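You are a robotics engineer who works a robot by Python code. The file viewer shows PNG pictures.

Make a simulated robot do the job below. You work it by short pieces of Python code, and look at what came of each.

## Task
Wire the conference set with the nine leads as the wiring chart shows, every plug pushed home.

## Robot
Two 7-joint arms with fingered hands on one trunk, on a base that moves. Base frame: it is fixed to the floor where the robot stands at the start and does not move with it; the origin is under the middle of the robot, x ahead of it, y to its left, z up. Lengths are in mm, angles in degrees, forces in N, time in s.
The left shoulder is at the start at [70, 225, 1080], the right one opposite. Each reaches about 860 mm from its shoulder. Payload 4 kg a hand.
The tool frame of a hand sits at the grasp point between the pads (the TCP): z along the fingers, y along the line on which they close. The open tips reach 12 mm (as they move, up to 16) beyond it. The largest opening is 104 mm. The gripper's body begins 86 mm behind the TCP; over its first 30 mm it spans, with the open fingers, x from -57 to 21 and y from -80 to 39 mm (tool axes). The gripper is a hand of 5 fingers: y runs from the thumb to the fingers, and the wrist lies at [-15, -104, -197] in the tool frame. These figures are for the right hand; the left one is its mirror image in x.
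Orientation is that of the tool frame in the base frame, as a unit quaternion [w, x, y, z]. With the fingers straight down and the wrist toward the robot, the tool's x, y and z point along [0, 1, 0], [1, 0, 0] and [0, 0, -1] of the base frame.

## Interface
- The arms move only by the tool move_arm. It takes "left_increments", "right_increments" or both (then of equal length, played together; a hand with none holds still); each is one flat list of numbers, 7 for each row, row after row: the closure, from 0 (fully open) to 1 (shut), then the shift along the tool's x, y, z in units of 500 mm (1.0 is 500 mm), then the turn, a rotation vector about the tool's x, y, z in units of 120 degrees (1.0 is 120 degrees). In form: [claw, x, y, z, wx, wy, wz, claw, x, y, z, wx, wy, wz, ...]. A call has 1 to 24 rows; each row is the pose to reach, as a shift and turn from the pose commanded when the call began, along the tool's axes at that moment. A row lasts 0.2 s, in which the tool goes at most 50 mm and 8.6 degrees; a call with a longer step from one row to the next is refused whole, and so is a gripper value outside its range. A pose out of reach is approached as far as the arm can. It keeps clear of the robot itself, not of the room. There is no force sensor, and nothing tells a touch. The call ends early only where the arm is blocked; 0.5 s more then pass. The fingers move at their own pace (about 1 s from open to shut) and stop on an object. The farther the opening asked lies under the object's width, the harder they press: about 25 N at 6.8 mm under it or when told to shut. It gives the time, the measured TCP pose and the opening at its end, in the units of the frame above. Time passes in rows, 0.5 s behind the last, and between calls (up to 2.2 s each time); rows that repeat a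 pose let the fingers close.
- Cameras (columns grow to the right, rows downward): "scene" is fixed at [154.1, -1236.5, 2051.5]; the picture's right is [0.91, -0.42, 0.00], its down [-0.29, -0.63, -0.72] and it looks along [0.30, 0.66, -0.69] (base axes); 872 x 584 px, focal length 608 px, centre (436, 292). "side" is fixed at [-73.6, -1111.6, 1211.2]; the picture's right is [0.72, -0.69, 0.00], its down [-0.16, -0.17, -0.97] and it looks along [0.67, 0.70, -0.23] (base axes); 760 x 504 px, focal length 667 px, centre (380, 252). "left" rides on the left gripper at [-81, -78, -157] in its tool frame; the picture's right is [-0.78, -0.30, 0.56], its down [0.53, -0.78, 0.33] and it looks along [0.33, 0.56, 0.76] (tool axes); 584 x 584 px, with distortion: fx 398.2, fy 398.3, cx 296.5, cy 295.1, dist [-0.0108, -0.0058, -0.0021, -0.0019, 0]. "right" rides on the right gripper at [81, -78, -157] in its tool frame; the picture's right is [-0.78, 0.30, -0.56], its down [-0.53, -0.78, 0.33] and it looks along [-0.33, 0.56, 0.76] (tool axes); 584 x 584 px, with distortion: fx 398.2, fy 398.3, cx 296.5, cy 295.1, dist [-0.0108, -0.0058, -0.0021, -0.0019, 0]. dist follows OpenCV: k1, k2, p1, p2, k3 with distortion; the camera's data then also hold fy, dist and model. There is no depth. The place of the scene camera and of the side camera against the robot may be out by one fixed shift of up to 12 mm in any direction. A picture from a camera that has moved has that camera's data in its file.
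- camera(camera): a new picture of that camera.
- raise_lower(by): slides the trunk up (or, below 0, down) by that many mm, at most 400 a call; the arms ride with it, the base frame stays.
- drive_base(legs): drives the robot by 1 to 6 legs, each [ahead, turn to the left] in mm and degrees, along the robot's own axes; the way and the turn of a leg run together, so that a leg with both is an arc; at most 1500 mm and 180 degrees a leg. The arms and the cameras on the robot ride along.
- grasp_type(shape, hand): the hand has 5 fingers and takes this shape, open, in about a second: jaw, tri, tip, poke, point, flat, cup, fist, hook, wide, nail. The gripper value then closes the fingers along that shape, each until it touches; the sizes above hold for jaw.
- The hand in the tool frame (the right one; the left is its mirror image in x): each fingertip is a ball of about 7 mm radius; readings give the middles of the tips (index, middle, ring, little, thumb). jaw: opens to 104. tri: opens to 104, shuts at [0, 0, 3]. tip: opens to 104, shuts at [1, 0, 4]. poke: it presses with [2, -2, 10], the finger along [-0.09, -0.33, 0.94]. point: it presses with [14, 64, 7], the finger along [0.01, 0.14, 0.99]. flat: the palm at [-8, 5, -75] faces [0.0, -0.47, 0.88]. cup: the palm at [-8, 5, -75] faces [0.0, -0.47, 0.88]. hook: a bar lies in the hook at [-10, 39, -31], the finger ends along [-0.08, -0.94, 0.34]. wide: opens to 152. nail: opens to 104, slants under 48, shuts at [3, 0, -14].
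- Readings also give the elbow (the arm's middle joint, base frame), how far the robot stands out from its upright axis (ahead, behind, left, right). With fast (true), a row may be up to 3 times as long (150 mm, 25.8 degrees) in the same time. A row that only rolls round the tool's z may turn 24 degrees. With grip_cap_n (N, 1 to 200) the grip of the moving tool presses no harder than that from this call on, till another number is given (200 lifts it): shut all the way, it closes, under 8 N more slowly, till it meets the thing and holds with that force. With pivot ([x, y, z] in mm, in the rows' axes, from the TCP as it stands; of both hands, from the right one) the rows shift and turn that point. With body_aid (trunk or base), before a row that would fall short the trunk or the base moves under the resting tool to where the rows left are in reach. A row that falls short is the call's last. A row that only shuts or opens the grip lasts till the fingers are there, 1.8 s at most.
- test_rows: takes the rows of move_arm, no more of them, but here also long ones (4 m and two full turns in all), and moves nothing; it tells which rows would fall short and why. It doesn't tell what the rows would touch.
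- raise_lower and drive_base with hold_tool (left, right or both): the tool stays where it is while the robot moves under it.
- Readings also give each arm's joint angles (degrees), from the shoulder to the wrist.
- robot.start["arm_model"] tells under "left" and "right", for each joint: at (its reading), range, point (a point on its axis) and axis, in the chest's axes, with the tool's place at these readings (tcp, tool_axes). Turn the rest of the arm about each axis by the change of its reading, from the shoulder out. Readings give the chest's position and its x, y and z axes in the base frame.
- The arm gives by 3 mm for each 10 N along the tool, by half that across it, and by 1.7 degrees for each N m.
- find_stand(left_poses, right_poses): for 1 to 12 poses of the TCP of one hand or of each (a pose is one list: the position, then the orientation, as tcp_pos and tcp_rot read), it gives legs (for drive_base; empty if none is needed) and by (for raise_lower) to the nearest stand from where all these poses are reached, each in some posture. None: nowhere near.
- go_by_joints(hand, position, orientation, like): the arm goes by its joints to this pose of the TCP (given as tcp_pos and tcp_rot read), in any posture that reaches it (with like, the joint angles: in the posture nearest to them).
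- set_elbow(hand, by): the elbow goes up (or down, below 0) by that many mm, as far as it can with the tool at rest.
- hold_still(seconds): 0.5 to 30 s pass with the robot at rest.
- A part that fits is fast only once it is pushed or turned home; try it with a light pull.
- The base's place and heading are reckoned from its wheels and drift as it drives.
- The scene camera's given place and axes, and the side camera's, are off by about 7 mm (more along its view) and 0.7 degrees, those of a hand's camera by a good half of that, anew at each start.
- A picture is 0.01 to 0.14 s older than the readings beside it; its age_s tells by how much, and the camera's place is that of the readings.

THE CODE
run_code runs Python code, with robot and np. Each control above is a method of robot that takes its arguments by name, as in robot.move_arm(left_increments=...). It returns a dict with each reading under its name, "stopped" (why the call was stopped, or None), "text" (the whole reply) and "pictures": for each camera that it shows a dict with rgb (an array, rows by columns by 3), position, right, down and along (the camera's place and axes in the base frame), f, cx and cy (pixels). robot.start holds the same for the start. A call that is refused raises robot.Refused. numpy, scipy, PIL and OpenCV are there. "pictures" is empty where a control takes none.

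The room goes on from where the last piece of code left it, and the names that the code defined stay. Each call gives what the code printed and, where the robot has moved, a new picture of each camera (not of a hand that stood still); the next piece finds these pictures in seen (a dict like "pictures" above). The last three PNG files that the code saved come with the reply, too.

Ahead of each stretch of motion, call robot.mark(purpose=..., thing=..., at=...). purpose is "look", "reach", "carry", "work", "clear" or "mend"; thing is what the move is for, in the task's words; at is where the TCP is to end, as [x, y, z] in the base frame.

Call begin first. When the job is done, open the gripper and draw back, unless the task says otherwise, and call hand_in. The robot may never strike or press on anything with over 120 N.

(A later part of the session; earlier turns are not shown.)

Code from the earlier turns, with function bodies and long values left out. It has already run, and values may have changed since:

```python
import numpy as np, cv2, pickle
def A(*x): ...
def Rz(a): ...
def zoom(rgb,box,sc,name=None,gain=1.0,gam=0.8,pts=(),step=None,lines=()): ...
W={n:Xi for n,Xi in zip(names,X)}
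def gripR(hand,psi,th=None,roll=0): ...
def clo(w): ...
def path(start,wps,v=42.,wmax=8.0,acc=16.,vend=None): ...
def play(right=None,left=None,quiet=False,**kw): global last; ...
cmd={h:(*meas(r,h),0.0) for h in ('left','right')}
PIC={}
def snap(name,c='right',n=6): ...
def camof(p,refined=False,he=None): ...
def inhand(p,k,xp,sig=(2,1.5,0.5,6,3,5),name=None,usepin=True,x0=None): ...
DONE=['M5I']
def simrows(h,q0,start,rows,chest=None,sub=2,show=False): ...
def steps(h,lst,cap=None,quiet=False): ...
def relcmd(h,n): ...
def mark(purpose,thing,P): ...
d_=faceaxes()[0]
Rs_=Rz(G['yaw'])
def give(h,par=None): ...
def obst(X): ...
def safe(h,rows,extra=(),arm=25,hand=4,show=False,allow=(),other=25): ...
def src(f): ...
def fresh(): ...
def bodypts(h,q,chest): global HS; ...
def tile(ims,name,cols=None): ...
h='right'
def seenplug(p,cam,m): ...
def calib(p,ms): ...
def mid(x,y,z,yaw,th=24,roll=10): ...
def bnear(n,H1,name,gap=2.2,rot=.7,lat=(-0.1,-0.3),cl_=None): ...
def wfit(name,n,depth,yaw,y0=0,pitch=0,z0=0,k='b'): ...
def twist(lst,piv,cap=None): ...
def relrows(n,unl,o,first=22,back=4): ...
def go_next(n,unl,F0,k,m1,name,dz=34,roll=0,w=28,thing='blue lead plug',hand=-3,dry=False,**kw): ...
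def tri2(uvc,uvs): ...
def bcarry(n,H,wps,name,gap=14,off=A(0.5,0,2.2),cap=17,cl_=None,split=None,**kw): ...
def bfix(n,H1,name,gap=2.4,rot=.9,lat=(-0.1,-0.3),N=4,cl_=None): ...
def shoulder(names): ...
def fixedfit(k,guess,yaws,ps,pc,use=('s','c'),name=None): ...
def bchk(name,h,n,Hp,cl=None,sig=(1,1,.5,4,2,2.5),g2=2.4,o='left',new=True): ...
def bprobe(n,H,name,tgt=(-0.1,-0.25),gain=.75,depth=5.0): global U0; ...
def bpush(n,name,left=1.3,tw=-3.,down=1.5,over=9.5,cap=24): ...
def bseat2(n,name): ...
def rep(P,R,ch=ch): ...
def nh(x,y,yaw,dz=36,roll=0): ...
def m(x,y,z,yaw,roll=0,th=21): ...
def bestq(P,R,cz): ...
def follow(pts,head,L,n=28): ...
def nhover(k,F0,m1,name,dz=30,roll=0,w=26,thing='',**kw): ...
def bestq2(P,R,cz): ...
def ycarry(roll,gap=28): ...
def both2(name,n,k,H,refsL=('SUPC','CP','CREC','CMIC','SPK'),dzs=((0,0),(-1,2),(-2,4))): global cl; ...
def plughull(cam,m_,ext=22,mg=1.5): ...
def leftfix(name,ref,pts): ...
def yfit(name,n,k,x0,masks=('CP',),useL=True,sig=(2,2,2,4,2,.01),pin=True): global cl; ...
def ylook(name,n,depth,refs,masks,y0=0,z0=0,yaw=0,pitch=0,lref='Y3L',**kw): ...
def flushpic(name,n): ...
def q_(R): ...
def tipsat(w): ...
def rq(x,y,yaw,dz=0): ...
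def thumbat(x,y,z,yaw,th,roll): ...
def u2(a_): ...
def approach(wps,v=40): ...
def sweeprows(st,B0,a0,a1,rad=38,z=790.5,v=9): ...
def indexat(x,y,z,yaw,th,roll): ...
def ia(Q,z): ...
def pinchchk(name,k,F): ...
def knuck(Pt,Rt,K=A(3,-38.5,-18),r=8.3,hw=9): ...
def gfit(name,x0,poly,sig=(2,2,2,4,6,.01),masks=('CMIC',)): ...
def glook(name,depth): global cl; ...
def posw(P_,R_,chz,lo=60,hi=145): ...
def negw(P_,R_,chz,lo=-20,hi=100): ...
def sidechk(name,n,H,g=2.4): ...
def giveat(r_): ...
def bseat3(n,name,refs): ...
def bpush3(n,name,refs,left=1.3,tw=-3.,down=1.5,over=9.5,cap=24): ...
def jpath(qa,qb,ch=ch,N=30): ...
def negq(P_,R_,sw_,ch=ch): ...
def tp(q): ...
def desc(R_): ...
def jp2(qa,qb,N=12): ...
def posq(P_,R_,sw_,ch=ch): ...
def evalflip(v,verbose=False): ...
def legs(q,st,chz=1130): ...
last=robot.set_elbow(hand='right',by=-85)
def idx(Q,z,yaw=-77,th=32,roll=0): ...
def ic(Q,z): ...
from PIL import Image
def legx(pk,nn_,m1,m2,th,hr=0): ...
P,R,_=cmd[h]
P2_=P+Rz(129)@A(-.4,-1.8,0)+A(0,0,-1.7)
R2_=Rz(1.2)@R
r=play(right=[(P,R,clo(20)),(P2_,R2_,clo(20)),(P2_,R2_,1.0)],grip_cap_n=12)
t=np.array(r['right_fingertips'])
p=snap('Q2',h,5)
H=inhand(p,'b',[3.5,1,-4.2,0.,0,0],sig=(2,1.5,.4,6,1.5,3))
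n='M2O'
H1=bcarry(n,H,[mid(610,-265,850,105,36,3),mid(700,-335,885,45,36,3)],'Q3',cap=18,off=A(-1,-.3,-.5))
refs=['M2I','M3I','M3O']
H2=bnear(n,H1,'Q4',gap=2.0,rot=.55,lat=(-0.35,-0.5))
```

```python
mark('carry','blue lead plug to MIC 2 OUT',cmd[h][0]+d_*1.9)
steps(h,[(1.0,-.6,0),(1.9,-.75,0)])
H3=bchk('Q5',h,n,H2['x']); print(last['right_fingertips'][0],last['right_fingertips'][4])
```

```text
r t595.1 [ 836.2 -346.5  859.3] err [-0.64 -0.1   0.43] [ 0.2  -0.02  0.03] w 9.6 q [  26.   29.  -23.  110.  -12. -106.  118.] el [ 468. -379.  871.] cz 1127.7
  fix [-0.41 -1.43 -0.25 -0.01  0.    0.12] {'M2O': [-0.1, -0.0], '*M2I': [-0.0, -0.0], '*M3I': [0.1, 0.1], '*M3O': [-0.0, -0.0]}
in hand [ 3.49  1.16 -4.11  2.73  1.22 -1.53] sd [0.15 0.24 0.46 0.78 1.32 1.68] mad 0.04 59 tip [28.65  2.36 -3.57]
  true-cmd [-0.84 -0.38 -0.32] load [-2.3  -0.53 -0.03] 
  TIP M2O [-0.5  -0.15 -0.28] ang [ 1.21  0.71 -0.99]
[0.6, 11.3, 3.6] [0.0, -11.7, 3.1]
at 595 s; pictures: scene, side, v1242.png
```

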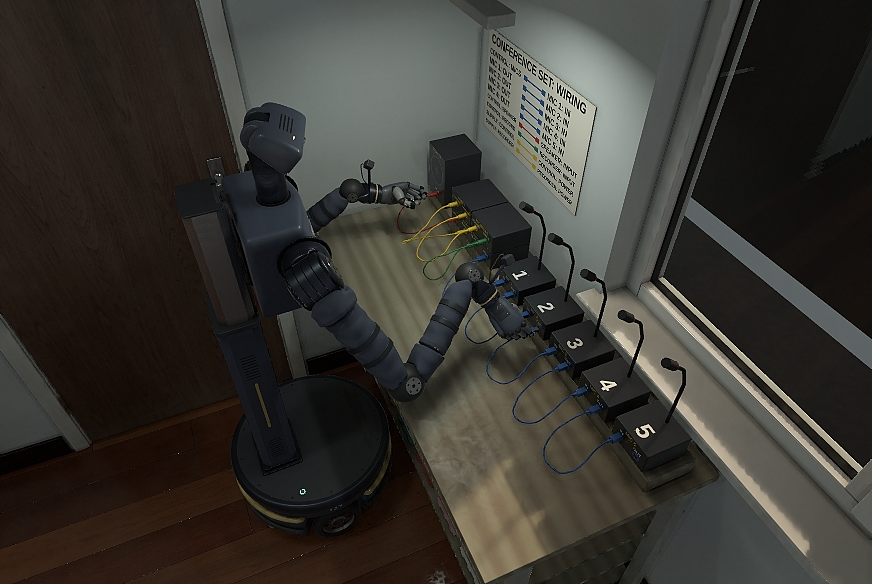

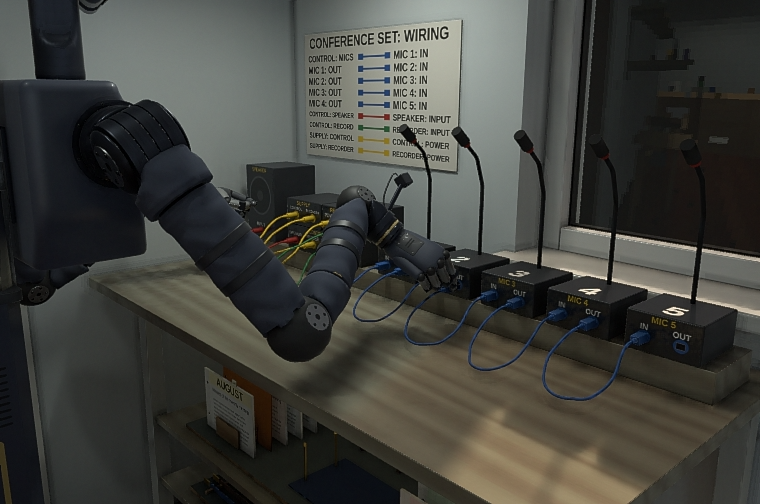

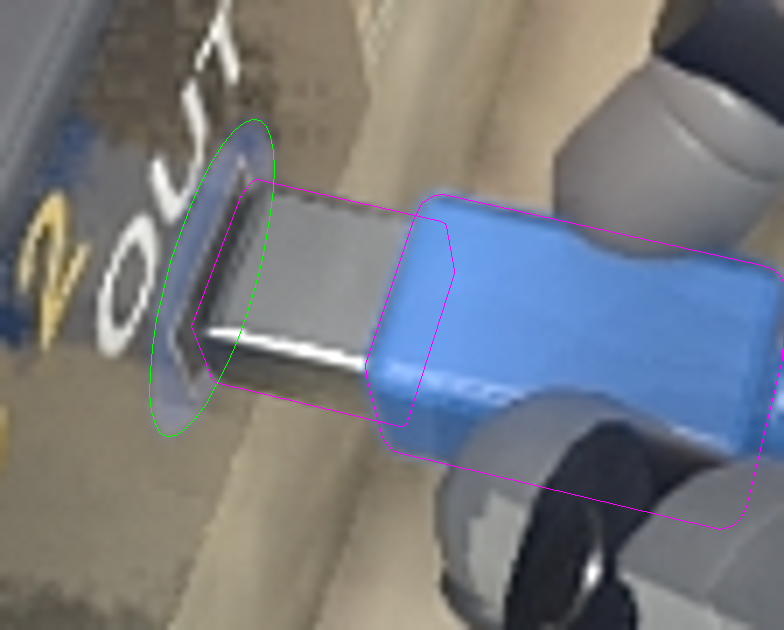

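```python
g=0.5; dy,dz=-.2,-.3
mark('work','blue lead plug into MIC 2 OUT',cmd[h][0]+d_*(g+12.5)); U0=relcmd(h,n)+A(12.5+g,dy,dz)
steps(h,[(g+.6,dy,dz),(g+2.6,dy,dz),(g+5,dy+.3,dz-.1)])
H4=bchk('Q6',h,n,H3['x']); print(last['right_fingertips'][0],last['right_fingertips'][4],give(h)[:2])
```

```text
r t595.9 [ 839.5 -347.   859.4] err [-2.84 -0.54  0.93] [ 0.09 -0.01 -0.  ] w 9.6 q [  26.   29.  -23.  109.  -12. -106.  118.] el [ 472. -376.  873.] cz 1127.7
  fix [ 0.12 -0.35 -1.15 -0.01  0.    0.15] {'M2O': [0.1, 0.0], '*M2I': [-0.1, -0.0], '*M3I': [0.3, 0.1], '*M3O': [-0.1, -0.1]}
in hand [ 3.2   1.09 -4.07  3.35  3.01 -1.75] sd [0.15 0.23 0.45 0.79 1.27 1.52] mad 0.06 62 tip [28.32  2.56 -2.75]
  true-cmd [-2.98 -0.04  0.37] load [-2.87 -3.39 -0.61] 
  TIP M2O [2.53 0.51 0.81] ang [ 1.85  2.44 -1.21]
[0.6, 11.3, 3.6] [-1.4, -11.6, 2.5] (array([-1.  , -0.14, -0.07]), np.float64(0.18939142064089587))
at 596 s; pictures: scene, right, side, v1243.png
```

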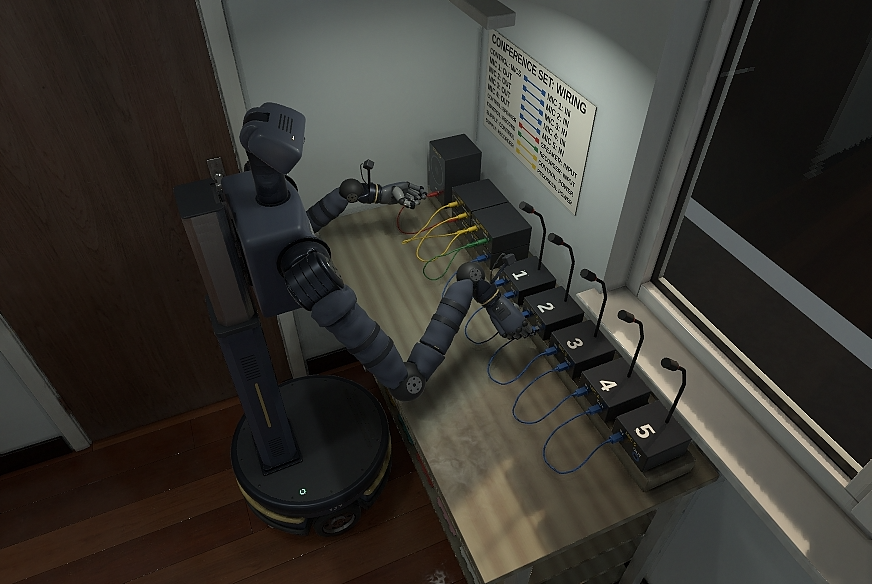

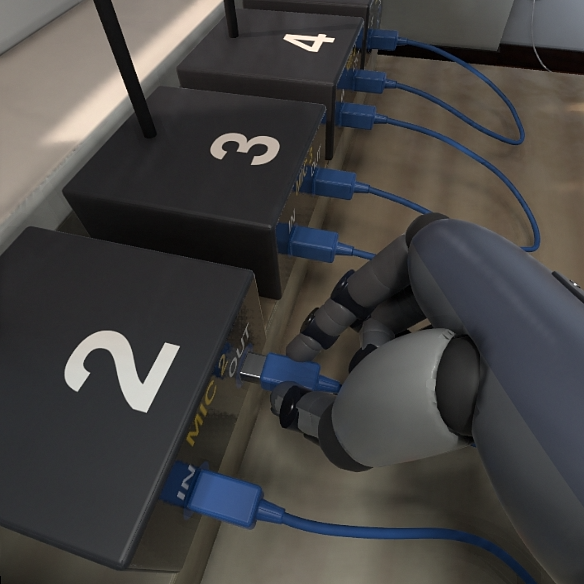

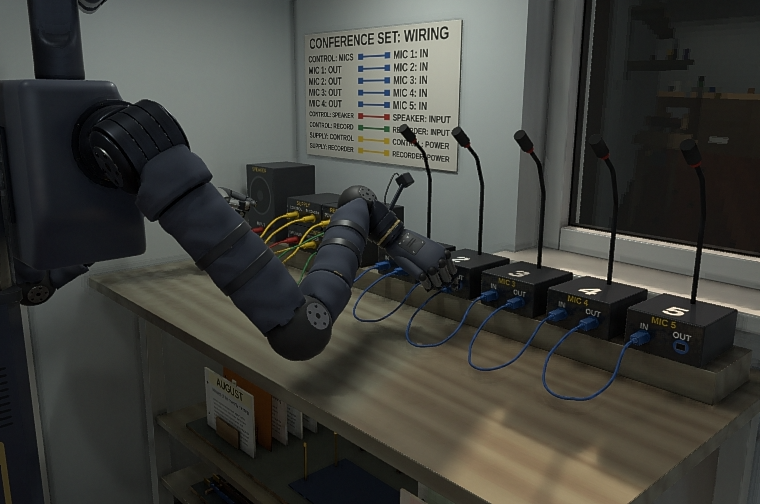

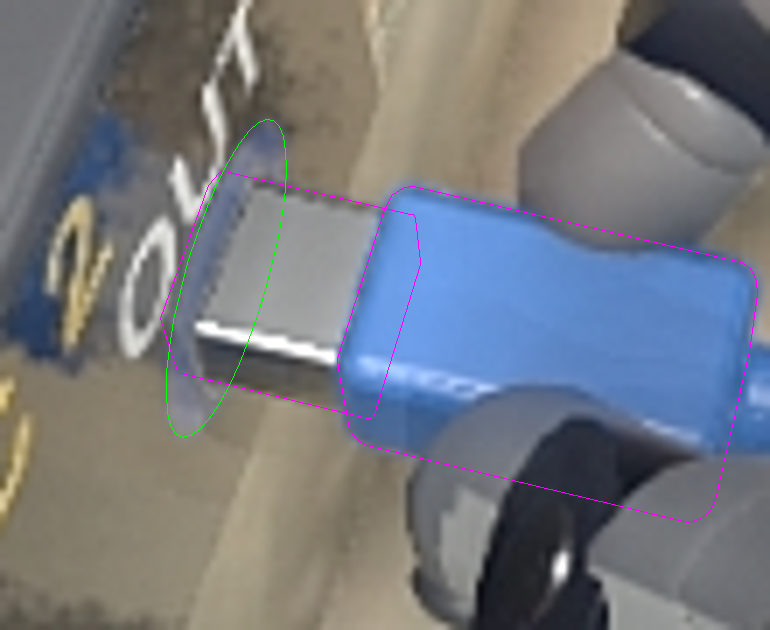

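```python
cam,Pt,Rt=bpush3(n,'Q7',refs,left=1.9,tw=-3.6,down=.5,over=8.7)
print(Rs_.T@(Pt-W[n]))
```

```text
r t597.7 [ 852.8 -344.7  861. ] err [-5.8   0.19  3.03] [ 0.1   0.17 -0.29] w 9.0 q [  30.   26.  -24.  104.  -15. -107.  120.] el [ 488. -362.  874.] cz 1127.4
  fix [-0.49  0.11  0.3  -0.01  0.    0.08] {'*M2I': [-0.0, -0.0], '*M3I': [0.1, 0.0], '*M3O': [-0.0, -0.0]}
  true-cmd [-6.97 -0.71  2.72] cmd [-6.63  0.72  2.96] U0 [-15.33  -1.61   3.56] load [ -4.31 -15.42  -2.9 ] pinch [-13.14  -1.23   3.27] [1.3, 12.4, 3.6] [-3.3, -10.0, 0.9]
(array([11.76,  0.68,  0.11]), array([ 3.36,  0.06, -0.06])) centre [-13.39  -0.8    0.08] mad 0.07
[-13.6    0.     5.68]
at 598 s; pictures: scene, right, side, v1244.png
```

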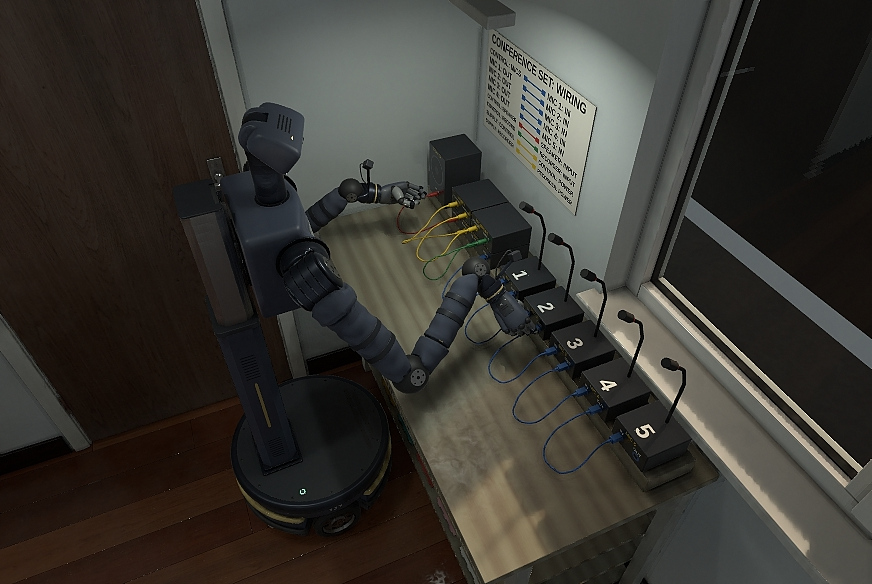

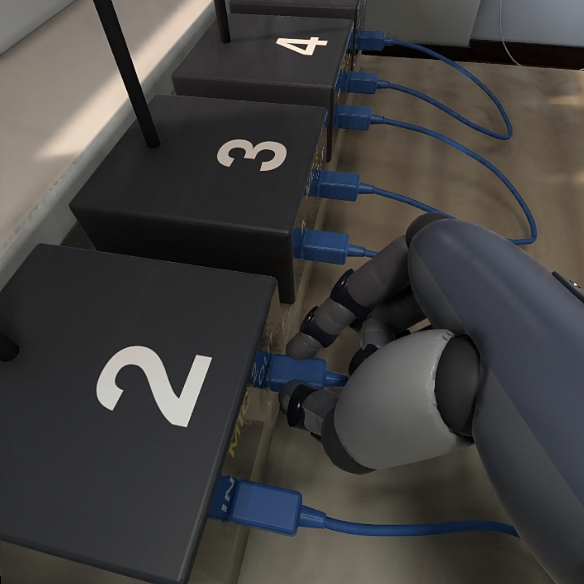

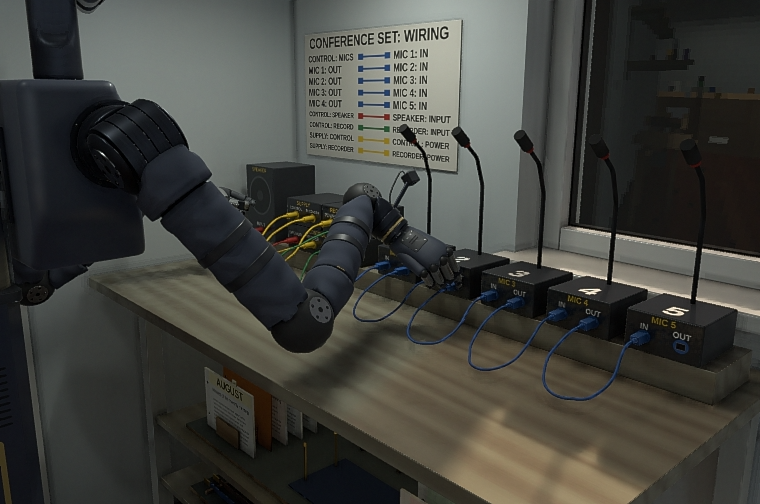

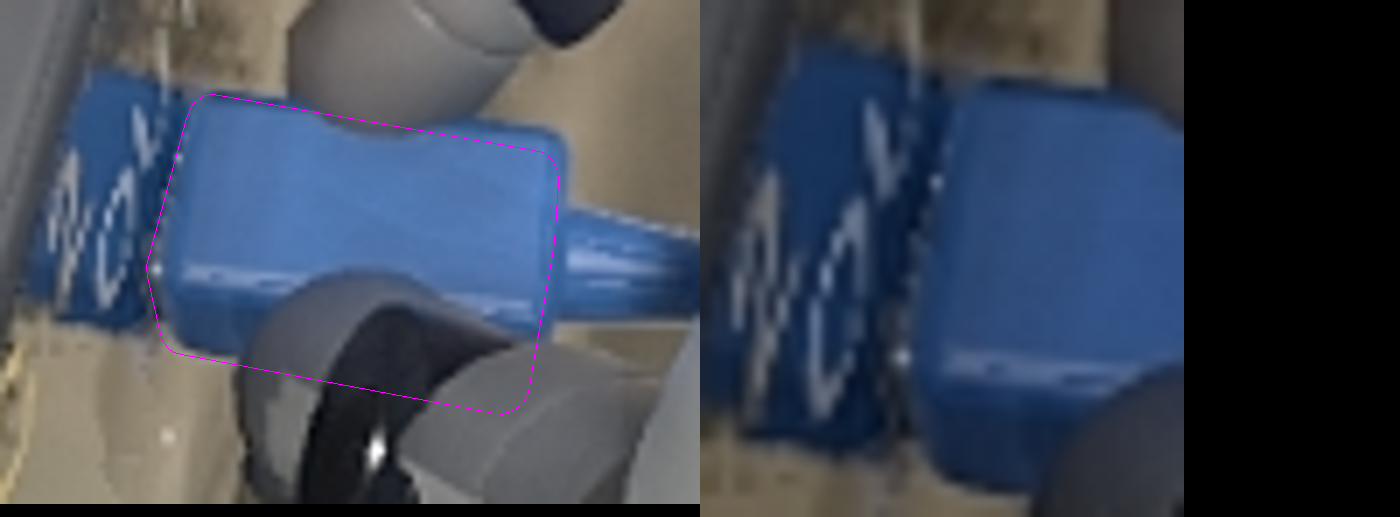

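```python
twist([(0.2,0.9,0,-1.0),(0.7,1.7,-.2,-2.2),(1.3,1.9,-.3,-2.6)],cmd[h][0]+d_*2,cap=25)
cam,Pt,Rt=bseat3(n,'Q8',refs)
print(Rs_.T@(Pt-W[n]))
```

```text
r t598.6 [ 853.2 -345.7  859.7] err [-6.76 -2.76  2.03] [-0.15  0.02 -0.19] w 8.9 q [  30.   25.  -25.  102.  -17. -109.  121.] el [ 496. -355.  874.] cz 1127.4
  fix [ 0.5  -0.36 -0.42  0.02 -0.    0.13] {'*M2I': [-0.1, -0.0], '*M3I': [0.1, 0.1], '*M3O': [-0.0, -0.1]}
  true-cmd [-7.48 -1.88  3.34] cmd [-5.33  2.71  2.66] U0 [-15.33  -1.61   3.56] load [ -2.87 -18.29  -0.61] pinch [-12.4   -0.44   3.6 ] [1.3, 12.4, 3.6] [-3.3, -10.0, 0.9]
(array([12.06,  0.31, -0.11]), array([ 1.71, -0.28, -0.13])) centre [-13.13  -0.44   0.01] mad 0.06
[-12.81   0.83   6.  ]
at 599 s; pictures: scene, side, v1245.png
```

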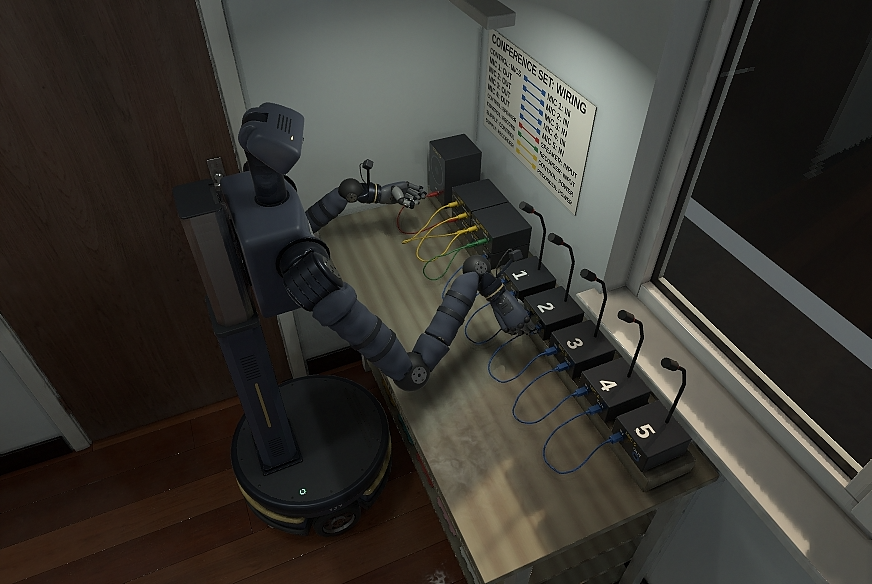

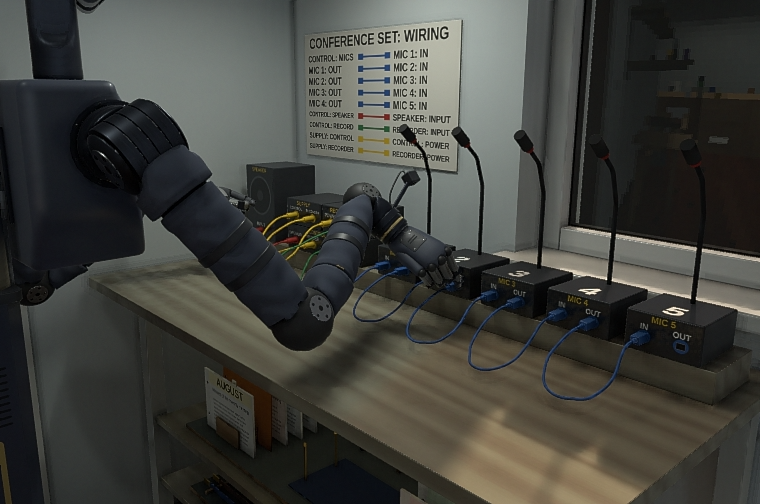

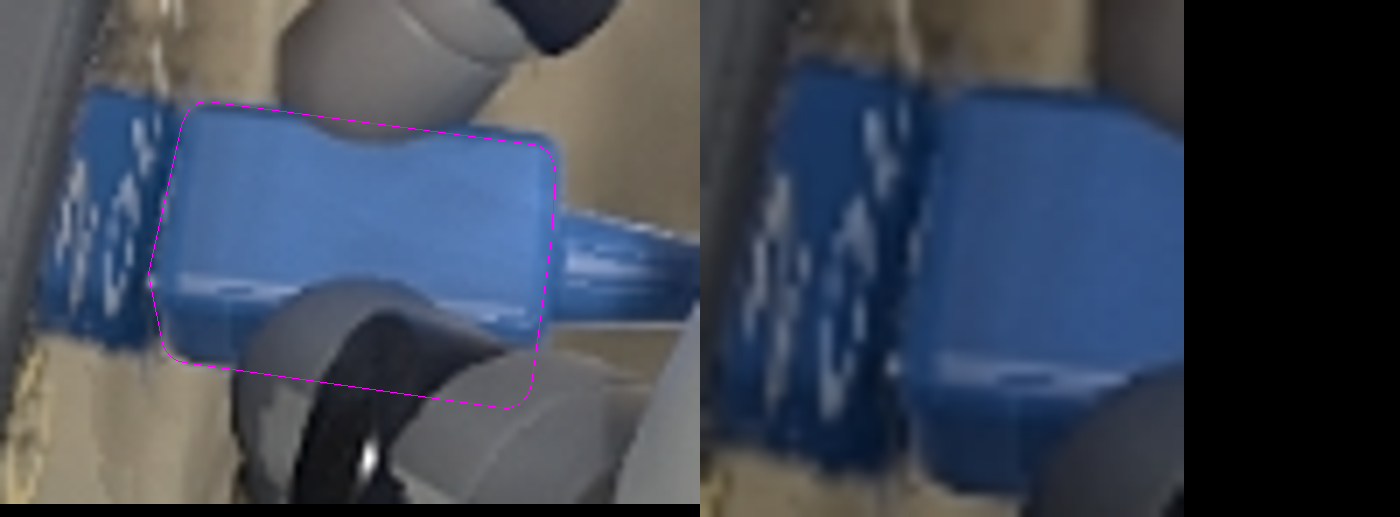

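```python
twist([(0.3,0.8,0,-1.0),(0.9,1.3,-.2,-1.7)],cmd[h][0]+d_*2,cap=25)
cam,Pt,Rt=bseat3(n,'Q9',refs)
print(Rs_.T@(Pt-W[n]))
```

```text
r t599.3 [ 853.1 -344.1  861.8] err [-7.8  -2.49  4.33] [-0.08  0.2  -0.42] w 8.9 q [  31.   24.  -25.  101.  -18. -110.  122.] el [ 500. -351.  877.] cz 1128.4
  fix [ 0.44 -0.98  0.27  0.02 -0.    0.04] {'*M3I': [-0.1, 0.1], '*M3O': [0.1, -0.0]}
  true-cmd [-7.66 -2.07  4.19] cmd [-4.43  4.07  2.46] U0 [-15.33  -1.61   3.56] load [ -3.45 -18.86  -1.18] pinch [-12.57   1.03   3.33] [1.3, 12.4, 3.6] [-5.8, -10.3, 1.3]
(array([12.48,  0.53,  0.07]), array([ 0.29, -0.02,  0.01])) centre [-12.71   0.4    0.07] mad 0.06
[-12.08   1.99   6.64]
at 599 s; pictures: scene, side, v1246.png
```

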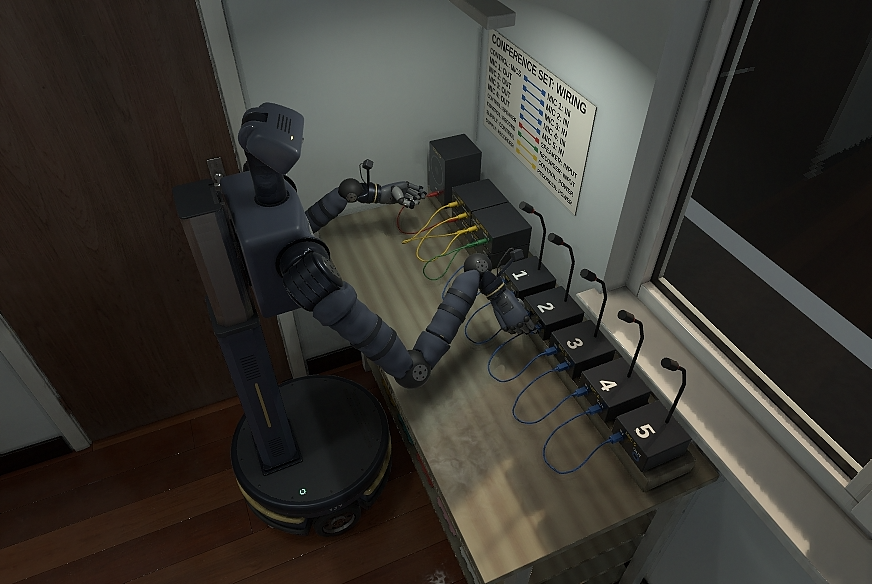

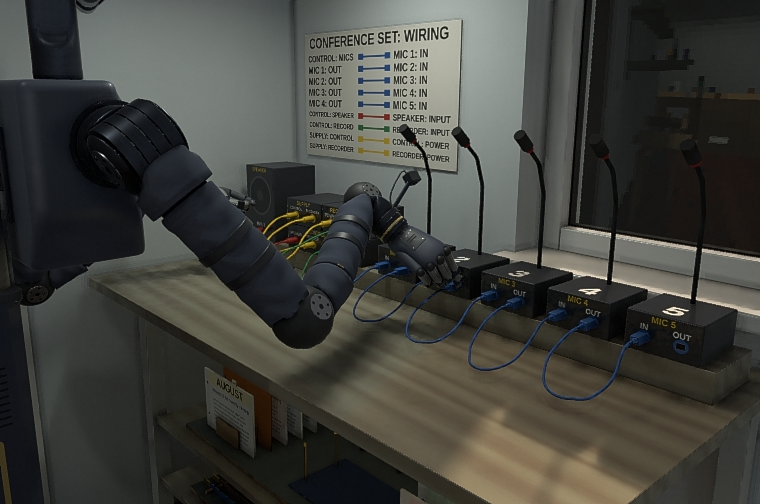

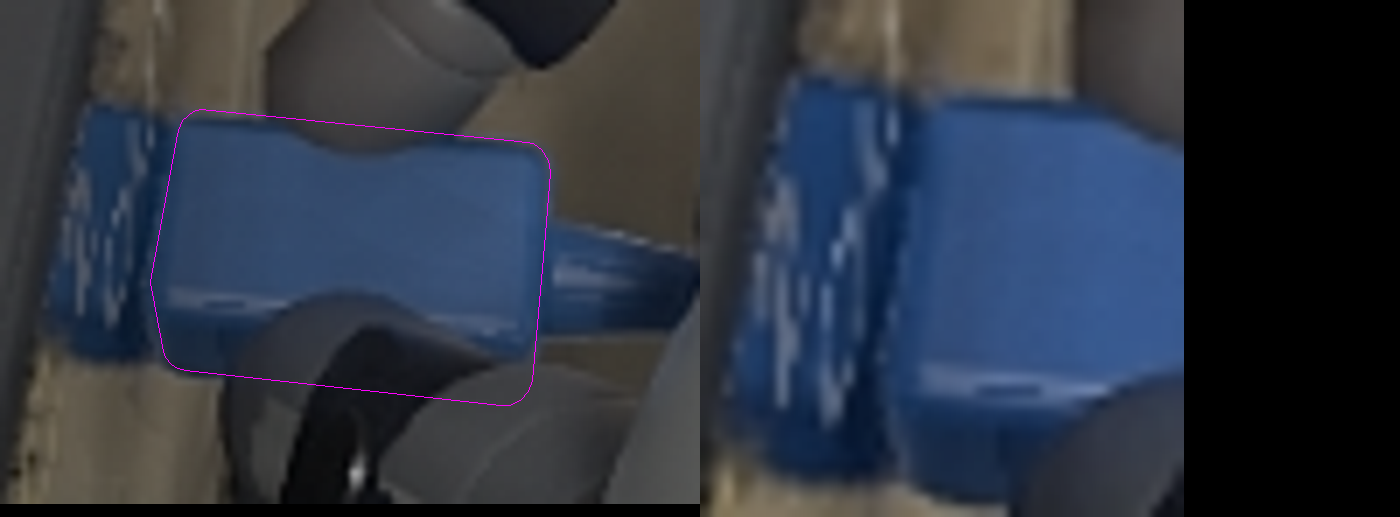

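```python
if 'M2O' not in DONE: DONE.append('M2O')
p=PIC['Q9']; cam=camof(p,True); ims=[]
for m in ['M2I','M3I','M3O','M4I','M4O','M5I']:
    X=W[m]-d_*8; c=cam.proj(X); s=cam.f/np.linalg.norm(X-cam.C); hw=s*24
    if c[1]+hw*.7>584: c[1]=584-hw*.7
    ims.append(zoom(p['rgb'],(c[0]-hw,c[1]-hw*.7,c[0]+hw,c[1]+hw*.7),225/hw,None,1.7))
tile(ims[:3],fresh()); tile(ims[3:],fresh())
pl=snap('FL','left',5); Image.fromarray(np.clip(pl['rgb']*1.3,0,255).astype('uint8')).resize((1168,1168),Image.LANCZOS).save(fresh())
```

```text
at 599 s; pictures: v1247.png, v1248.png, v1249.png
```

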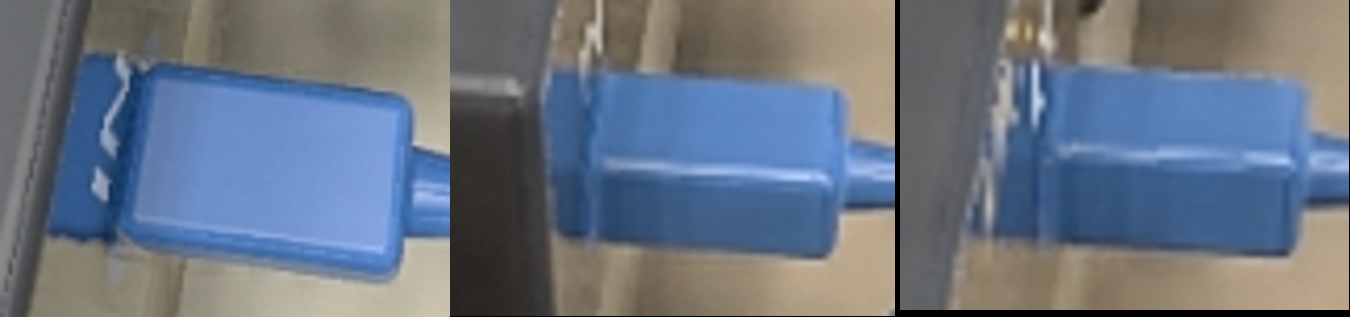

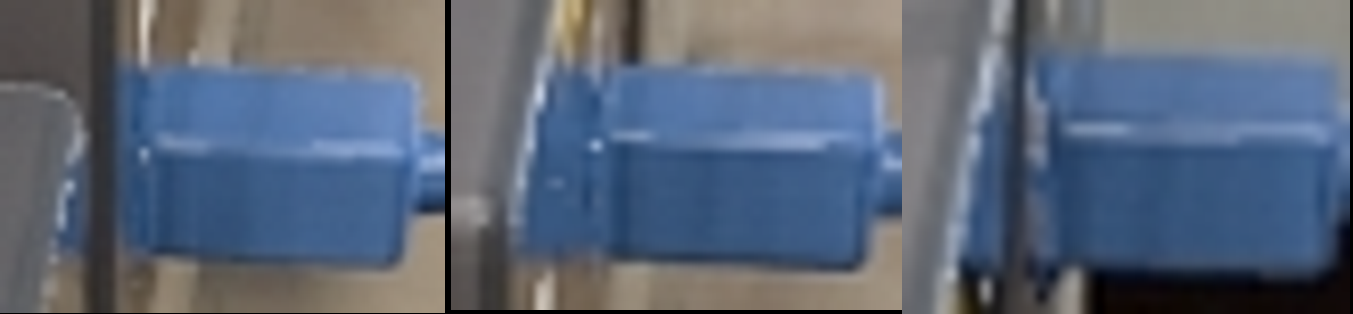

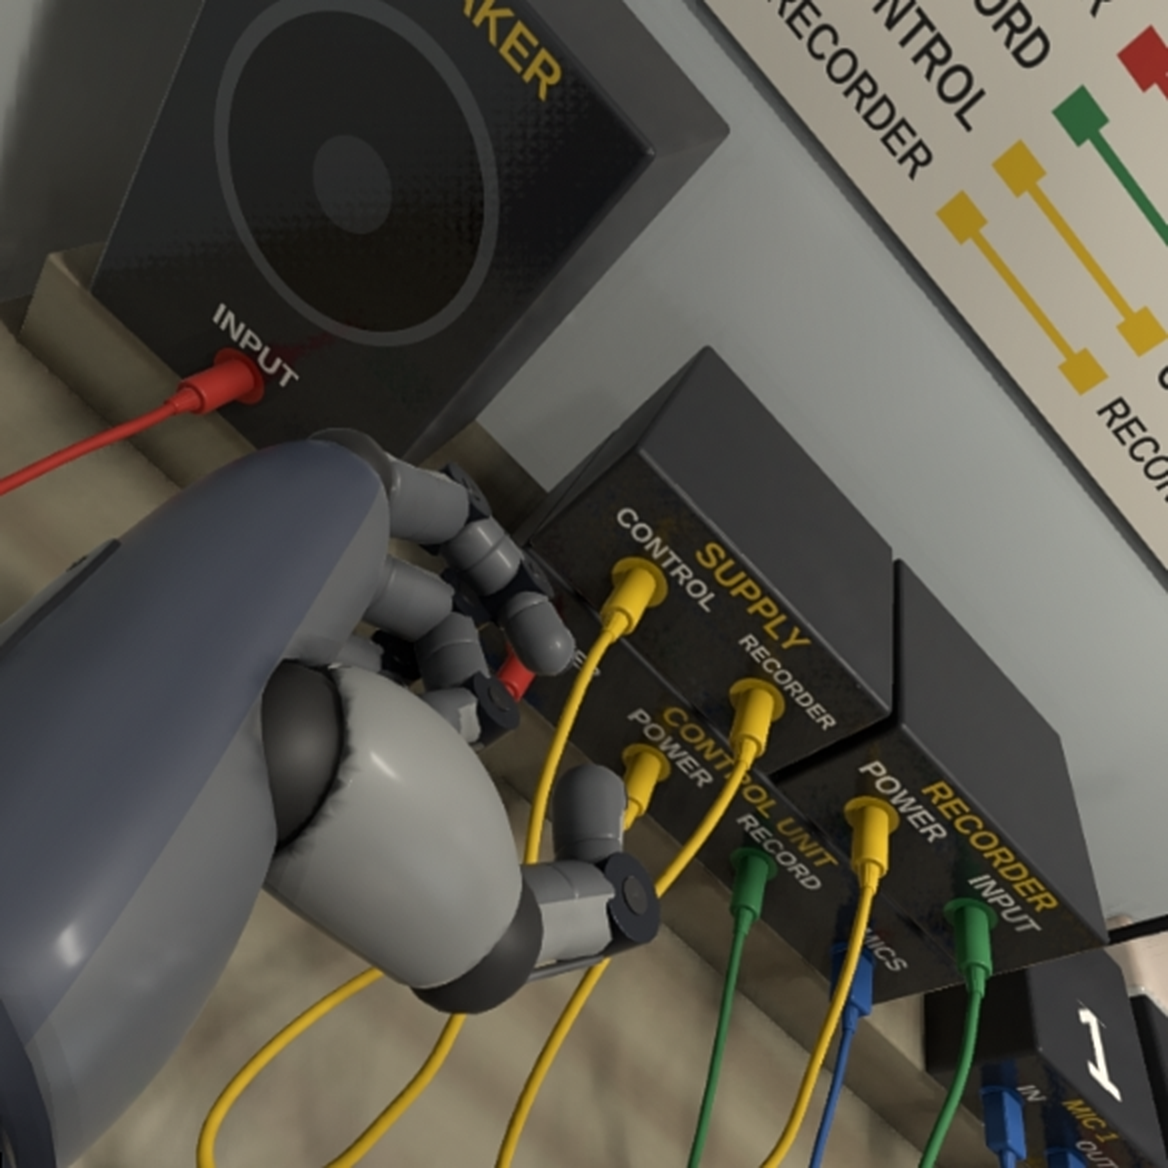

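```python
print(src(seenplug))
ms=['M2I','M3I','M3O','M4I','M4O','M5I']
for nm in ['Q3','Q4','Q5','Q6','Q7','Q8','Q9']:
    p=PIC[nm]; cam=camof(p,True); o=[]
    for m in ms:
        try: Fr=seenplug(p,cam,m)
        except Exception as e: Fr=None
        o.append('%s %s'%(m,'None' if Fr is None else np.round(Rs_.T@(Fr['X']-W[m]+d_*12.7),2)[:2].tolist()+[round(Fr['mad'],2)]))
    print(nm,' | '.join(o))
print({m:np.round(Rs_.T@(W[m]-W['M2O']),2).tolist() for m in ms})
```

```text
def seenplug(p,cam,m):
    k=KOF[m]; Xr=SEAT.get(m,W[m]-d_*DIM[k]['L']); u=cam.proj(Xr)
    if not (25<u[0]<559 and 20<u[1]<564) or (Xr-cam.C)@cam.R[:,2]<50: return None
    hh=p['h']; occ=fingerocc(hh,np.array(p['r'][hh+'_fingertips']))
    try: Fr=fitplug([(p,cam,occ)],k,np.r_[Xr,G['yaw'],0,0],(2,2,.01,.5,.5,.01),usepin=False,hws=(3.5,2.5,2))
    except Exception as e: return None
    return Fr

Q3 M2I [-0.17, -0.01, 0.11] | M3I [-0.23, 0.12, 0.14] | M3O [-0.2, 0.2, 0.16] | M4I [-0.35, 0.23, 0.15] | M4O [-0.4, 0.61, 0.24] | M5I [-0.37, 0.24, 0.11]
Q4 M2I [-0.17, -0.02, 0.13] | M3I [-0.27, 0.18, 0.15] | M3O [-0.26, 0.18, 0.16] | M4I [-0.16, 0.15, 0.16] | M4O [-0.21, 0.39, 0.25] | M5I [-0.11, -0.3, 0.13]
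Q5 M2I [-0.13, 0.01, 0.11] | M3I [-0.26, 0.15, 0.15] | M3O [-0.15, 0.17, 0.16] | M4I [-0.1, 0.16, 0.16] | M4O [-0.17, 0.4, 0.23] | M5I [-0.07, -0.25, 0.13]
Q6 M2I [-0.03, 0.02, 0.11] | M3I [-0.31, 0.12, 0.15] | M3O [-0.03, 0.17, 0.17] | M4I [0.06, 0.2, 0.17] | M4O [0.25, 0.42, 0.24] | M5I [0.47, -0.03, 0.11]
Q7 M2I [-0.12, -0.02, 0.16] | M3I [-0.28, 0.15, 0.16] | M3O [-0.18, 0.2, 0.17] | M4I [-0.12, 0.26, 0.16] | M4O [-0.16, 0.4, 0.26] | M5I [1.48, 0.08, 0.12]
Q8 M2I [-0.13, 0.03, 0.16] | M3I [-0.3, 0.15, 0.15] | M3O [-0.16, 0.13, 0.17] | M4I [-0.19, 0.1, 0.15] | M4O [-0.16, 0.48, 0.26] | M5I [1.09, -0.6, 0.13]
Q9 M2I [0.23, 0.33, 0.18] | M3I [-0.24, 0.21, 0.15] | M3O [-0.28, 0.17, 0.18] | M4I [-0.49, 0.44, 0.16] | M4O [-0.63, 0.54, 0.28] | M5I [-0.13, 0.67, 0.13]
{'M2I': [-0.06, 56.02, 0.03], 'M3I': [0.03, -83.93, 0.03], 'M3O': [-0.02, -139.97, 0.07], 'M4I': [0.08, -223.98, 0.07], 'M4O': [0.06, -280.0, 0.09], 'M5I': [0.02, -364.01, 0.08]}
at 599 s; pictures: none, as the robot has not moved
```

```python
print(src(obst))
print(cmd['left'],last['left_joint angles'],last['left_elbow'] if 'left_elbow' in last else [k for k in last if 'elbow' in k])
o=clo(28); pre,st,w1=relrows(n,(-11.0,1.9,6.0),o)
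for Pe,yaw,th in ((A(715,-400,975),12,36),(A(735,-420,965),8,38),(A(700,-380,980),25,36)):
    body=path(st,[w1,(W[n]+A(-70,-15,62),gripR(h,-3,38,0),clo(40)),(Pe,gripR(h,yaw,th,0),0.)],v=40,acc=14)
    safe(h,pre+body,hand=-6)
PL,RL,cL=cmd['left']
for dv in (A(-40,0,70),A(-60,-20,70),A(-30,-20,80),A(0,0,80)):
    rowsL=path(cmd['left'],[(PL+dv,RL,0.)],v=20,acc=8); print(dv); safe('left',rowsL)
safe('left',[(PL,RL,cL)])
```

```text
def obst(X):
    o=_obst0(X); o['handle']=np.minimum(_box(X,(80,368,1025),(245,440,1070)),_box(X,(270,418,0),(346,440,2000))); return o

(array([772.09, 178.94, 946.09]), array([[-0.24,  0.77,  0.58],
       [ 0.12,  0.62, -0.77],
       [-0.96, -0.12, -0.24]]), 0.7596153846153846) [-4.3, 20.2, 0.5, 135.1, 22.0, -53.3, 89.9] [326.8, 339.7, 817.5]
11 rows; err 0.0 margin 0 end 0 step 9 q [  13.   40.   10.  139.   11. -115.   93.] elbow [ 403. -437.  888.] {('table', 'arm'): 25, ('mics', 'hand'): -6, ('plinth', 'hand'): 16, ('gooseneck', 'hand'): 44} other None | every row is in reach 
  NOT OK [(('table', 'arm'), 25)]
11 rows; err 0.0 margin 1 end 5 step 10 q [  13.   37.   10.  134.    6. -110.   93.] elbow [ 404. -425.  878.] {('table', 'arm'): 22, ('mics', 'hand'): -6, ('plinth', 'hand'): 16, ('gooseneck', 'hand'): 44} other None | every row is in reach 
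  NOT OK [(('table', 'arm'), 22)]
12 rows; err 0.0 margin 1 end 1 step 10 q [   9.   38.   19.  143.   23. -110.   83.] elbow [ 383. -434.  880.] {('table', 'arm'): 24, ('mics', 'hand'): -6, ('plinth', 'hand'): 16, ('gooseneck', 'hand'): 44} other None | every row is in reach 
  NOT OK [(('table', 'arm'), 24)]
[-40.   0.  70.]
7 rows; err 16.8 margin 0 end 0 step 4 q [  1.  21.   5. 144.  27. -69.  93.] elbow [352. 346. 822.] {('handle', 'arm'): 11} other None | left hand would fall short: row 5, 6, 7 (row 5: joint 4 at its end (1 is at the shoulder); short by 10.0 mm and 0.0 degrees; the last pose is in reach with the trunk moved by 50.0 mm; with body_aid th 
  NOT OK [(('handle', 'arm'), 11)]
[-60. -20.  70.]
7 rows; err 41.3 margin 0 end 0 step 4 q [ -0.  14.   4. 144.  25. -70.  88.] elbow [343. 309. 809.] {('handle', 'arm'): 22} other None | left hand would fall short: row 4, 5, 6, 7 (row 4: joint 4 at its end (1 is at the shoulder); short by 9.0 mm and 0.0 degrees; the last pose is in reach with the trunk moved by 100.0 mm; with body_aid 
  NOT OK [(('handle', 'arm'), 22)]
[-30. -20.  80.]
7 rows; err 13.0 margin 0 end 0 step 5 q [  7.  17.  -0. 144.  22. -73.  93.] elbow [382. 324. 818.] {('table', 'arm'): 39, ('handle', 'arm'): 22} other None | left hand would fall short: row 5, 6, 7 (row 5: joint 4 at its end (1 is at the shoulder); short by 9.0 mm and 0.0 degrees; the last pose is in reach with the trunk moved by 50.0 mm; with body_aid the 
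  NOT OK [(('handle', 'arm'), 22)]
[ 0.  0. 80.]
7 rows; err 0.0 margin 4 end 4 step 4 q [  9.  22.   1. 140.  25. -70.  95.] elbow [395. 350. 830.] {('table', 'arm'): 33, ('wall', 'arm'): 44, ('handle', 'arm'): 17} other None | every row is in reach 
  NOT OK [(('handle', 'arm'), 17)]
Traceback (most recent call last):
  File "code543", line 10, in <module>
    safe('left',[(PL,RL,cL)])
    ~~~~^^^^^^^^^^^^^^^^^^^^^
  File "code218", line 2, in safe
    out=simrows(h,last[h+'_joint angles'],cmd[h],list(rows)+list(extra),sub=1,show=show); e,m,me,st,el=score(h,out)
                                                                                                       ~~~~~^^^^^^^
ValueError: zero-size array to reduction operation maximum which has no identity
at 599 s; pictures: scene, side
```

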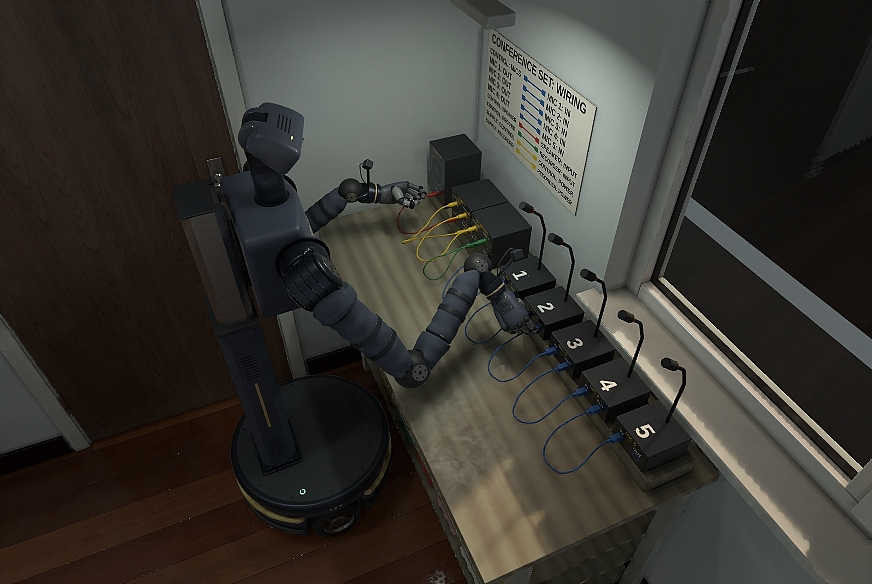

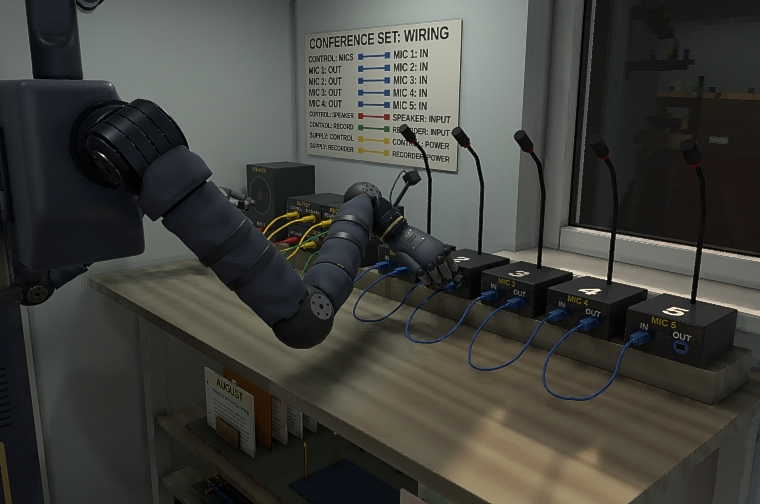

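```python
for Pe,yaw,th in ((A(790,-375,905),8,40),(A(785,-365,900),10,42),(A(790,-360,905),14,42),(A(780,-380,895),8,40)):
    body=path(st,[w1,(Pe,gripR(h,yaw,th,0),clo(70))],v=30,acc=12)
    print(Pe,yaw,th); safe(h,pre+body,hand=-7)
    out_=simrows(h,last[h+'_joint angles'],cmd[h],pre+body,sub=1)
    for dz in (0,60,120):
        ch=np.array(last['chest position'])+A(0,0,dz); B=bodypts(h,out_[-1][0],ch)
        print('   up',dz,{k:round(float((v-B[1]).min())) for k,v in obst(B[0]).items() if (v-B[1]).min()<80})
for dz in (0,40,80,120,140):
    ch=np.array(last['chest position'])+A(0,0,dz); B=bodypts('left',np.array(last['left_joint angles']),ch)
    print('left up',dz,{k:round(float((v-B[1]).min())) for k,v in obst(B[0]).items() if (v-B[1]).min()<80})
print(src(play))
```

```text
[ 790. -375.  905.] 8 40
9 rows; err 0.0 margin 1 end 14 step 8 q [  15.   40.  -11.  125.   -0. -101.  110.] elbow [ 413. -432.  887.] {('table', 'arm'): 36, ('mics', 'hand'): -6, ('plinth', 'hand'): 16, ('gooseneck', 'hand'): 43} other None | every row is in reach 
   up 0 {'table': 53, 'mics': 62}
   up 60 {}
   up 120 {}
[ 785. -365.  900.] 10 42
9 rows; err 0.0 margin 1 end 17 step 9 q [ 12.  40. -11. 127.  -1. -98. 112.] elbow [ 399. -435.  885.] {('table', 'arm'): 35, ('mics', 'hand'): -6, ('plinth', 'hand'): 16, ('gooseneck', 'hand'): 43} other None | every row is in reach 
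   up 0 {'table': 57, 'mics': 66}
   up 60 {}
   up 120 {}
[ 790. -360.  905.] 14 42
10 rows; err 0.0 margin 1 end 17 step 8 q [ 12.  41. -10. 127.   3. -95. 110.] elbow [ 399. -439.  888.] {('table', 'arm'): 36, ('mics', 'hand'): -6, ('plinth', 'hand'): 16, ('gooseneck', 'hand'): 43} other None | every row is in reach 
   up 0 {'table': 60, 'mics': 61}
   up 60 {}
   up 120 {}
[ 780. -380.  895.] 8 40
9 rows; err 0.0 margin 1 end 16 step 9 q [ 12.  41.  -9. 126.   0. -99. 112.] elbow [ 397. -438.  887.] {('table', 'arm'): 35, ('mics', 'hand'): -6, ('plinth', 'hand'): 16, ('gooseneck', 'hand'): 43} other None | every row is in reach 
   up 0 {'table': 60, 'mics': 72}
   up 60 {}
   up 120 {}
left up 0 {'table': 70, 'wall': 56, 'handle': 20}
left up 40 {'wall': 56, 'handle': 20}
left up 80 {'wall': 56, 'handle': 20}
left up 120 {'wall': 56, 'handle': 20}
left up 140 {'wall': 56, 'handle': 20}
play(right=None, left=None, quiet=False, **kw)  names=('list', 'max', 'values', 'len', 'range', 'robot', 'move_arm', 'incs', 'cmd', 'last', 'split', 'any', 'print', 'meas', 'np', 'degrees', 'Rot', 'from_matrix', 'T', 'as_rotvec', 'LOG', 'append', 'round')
at 599 s; pictures: scene, side
```

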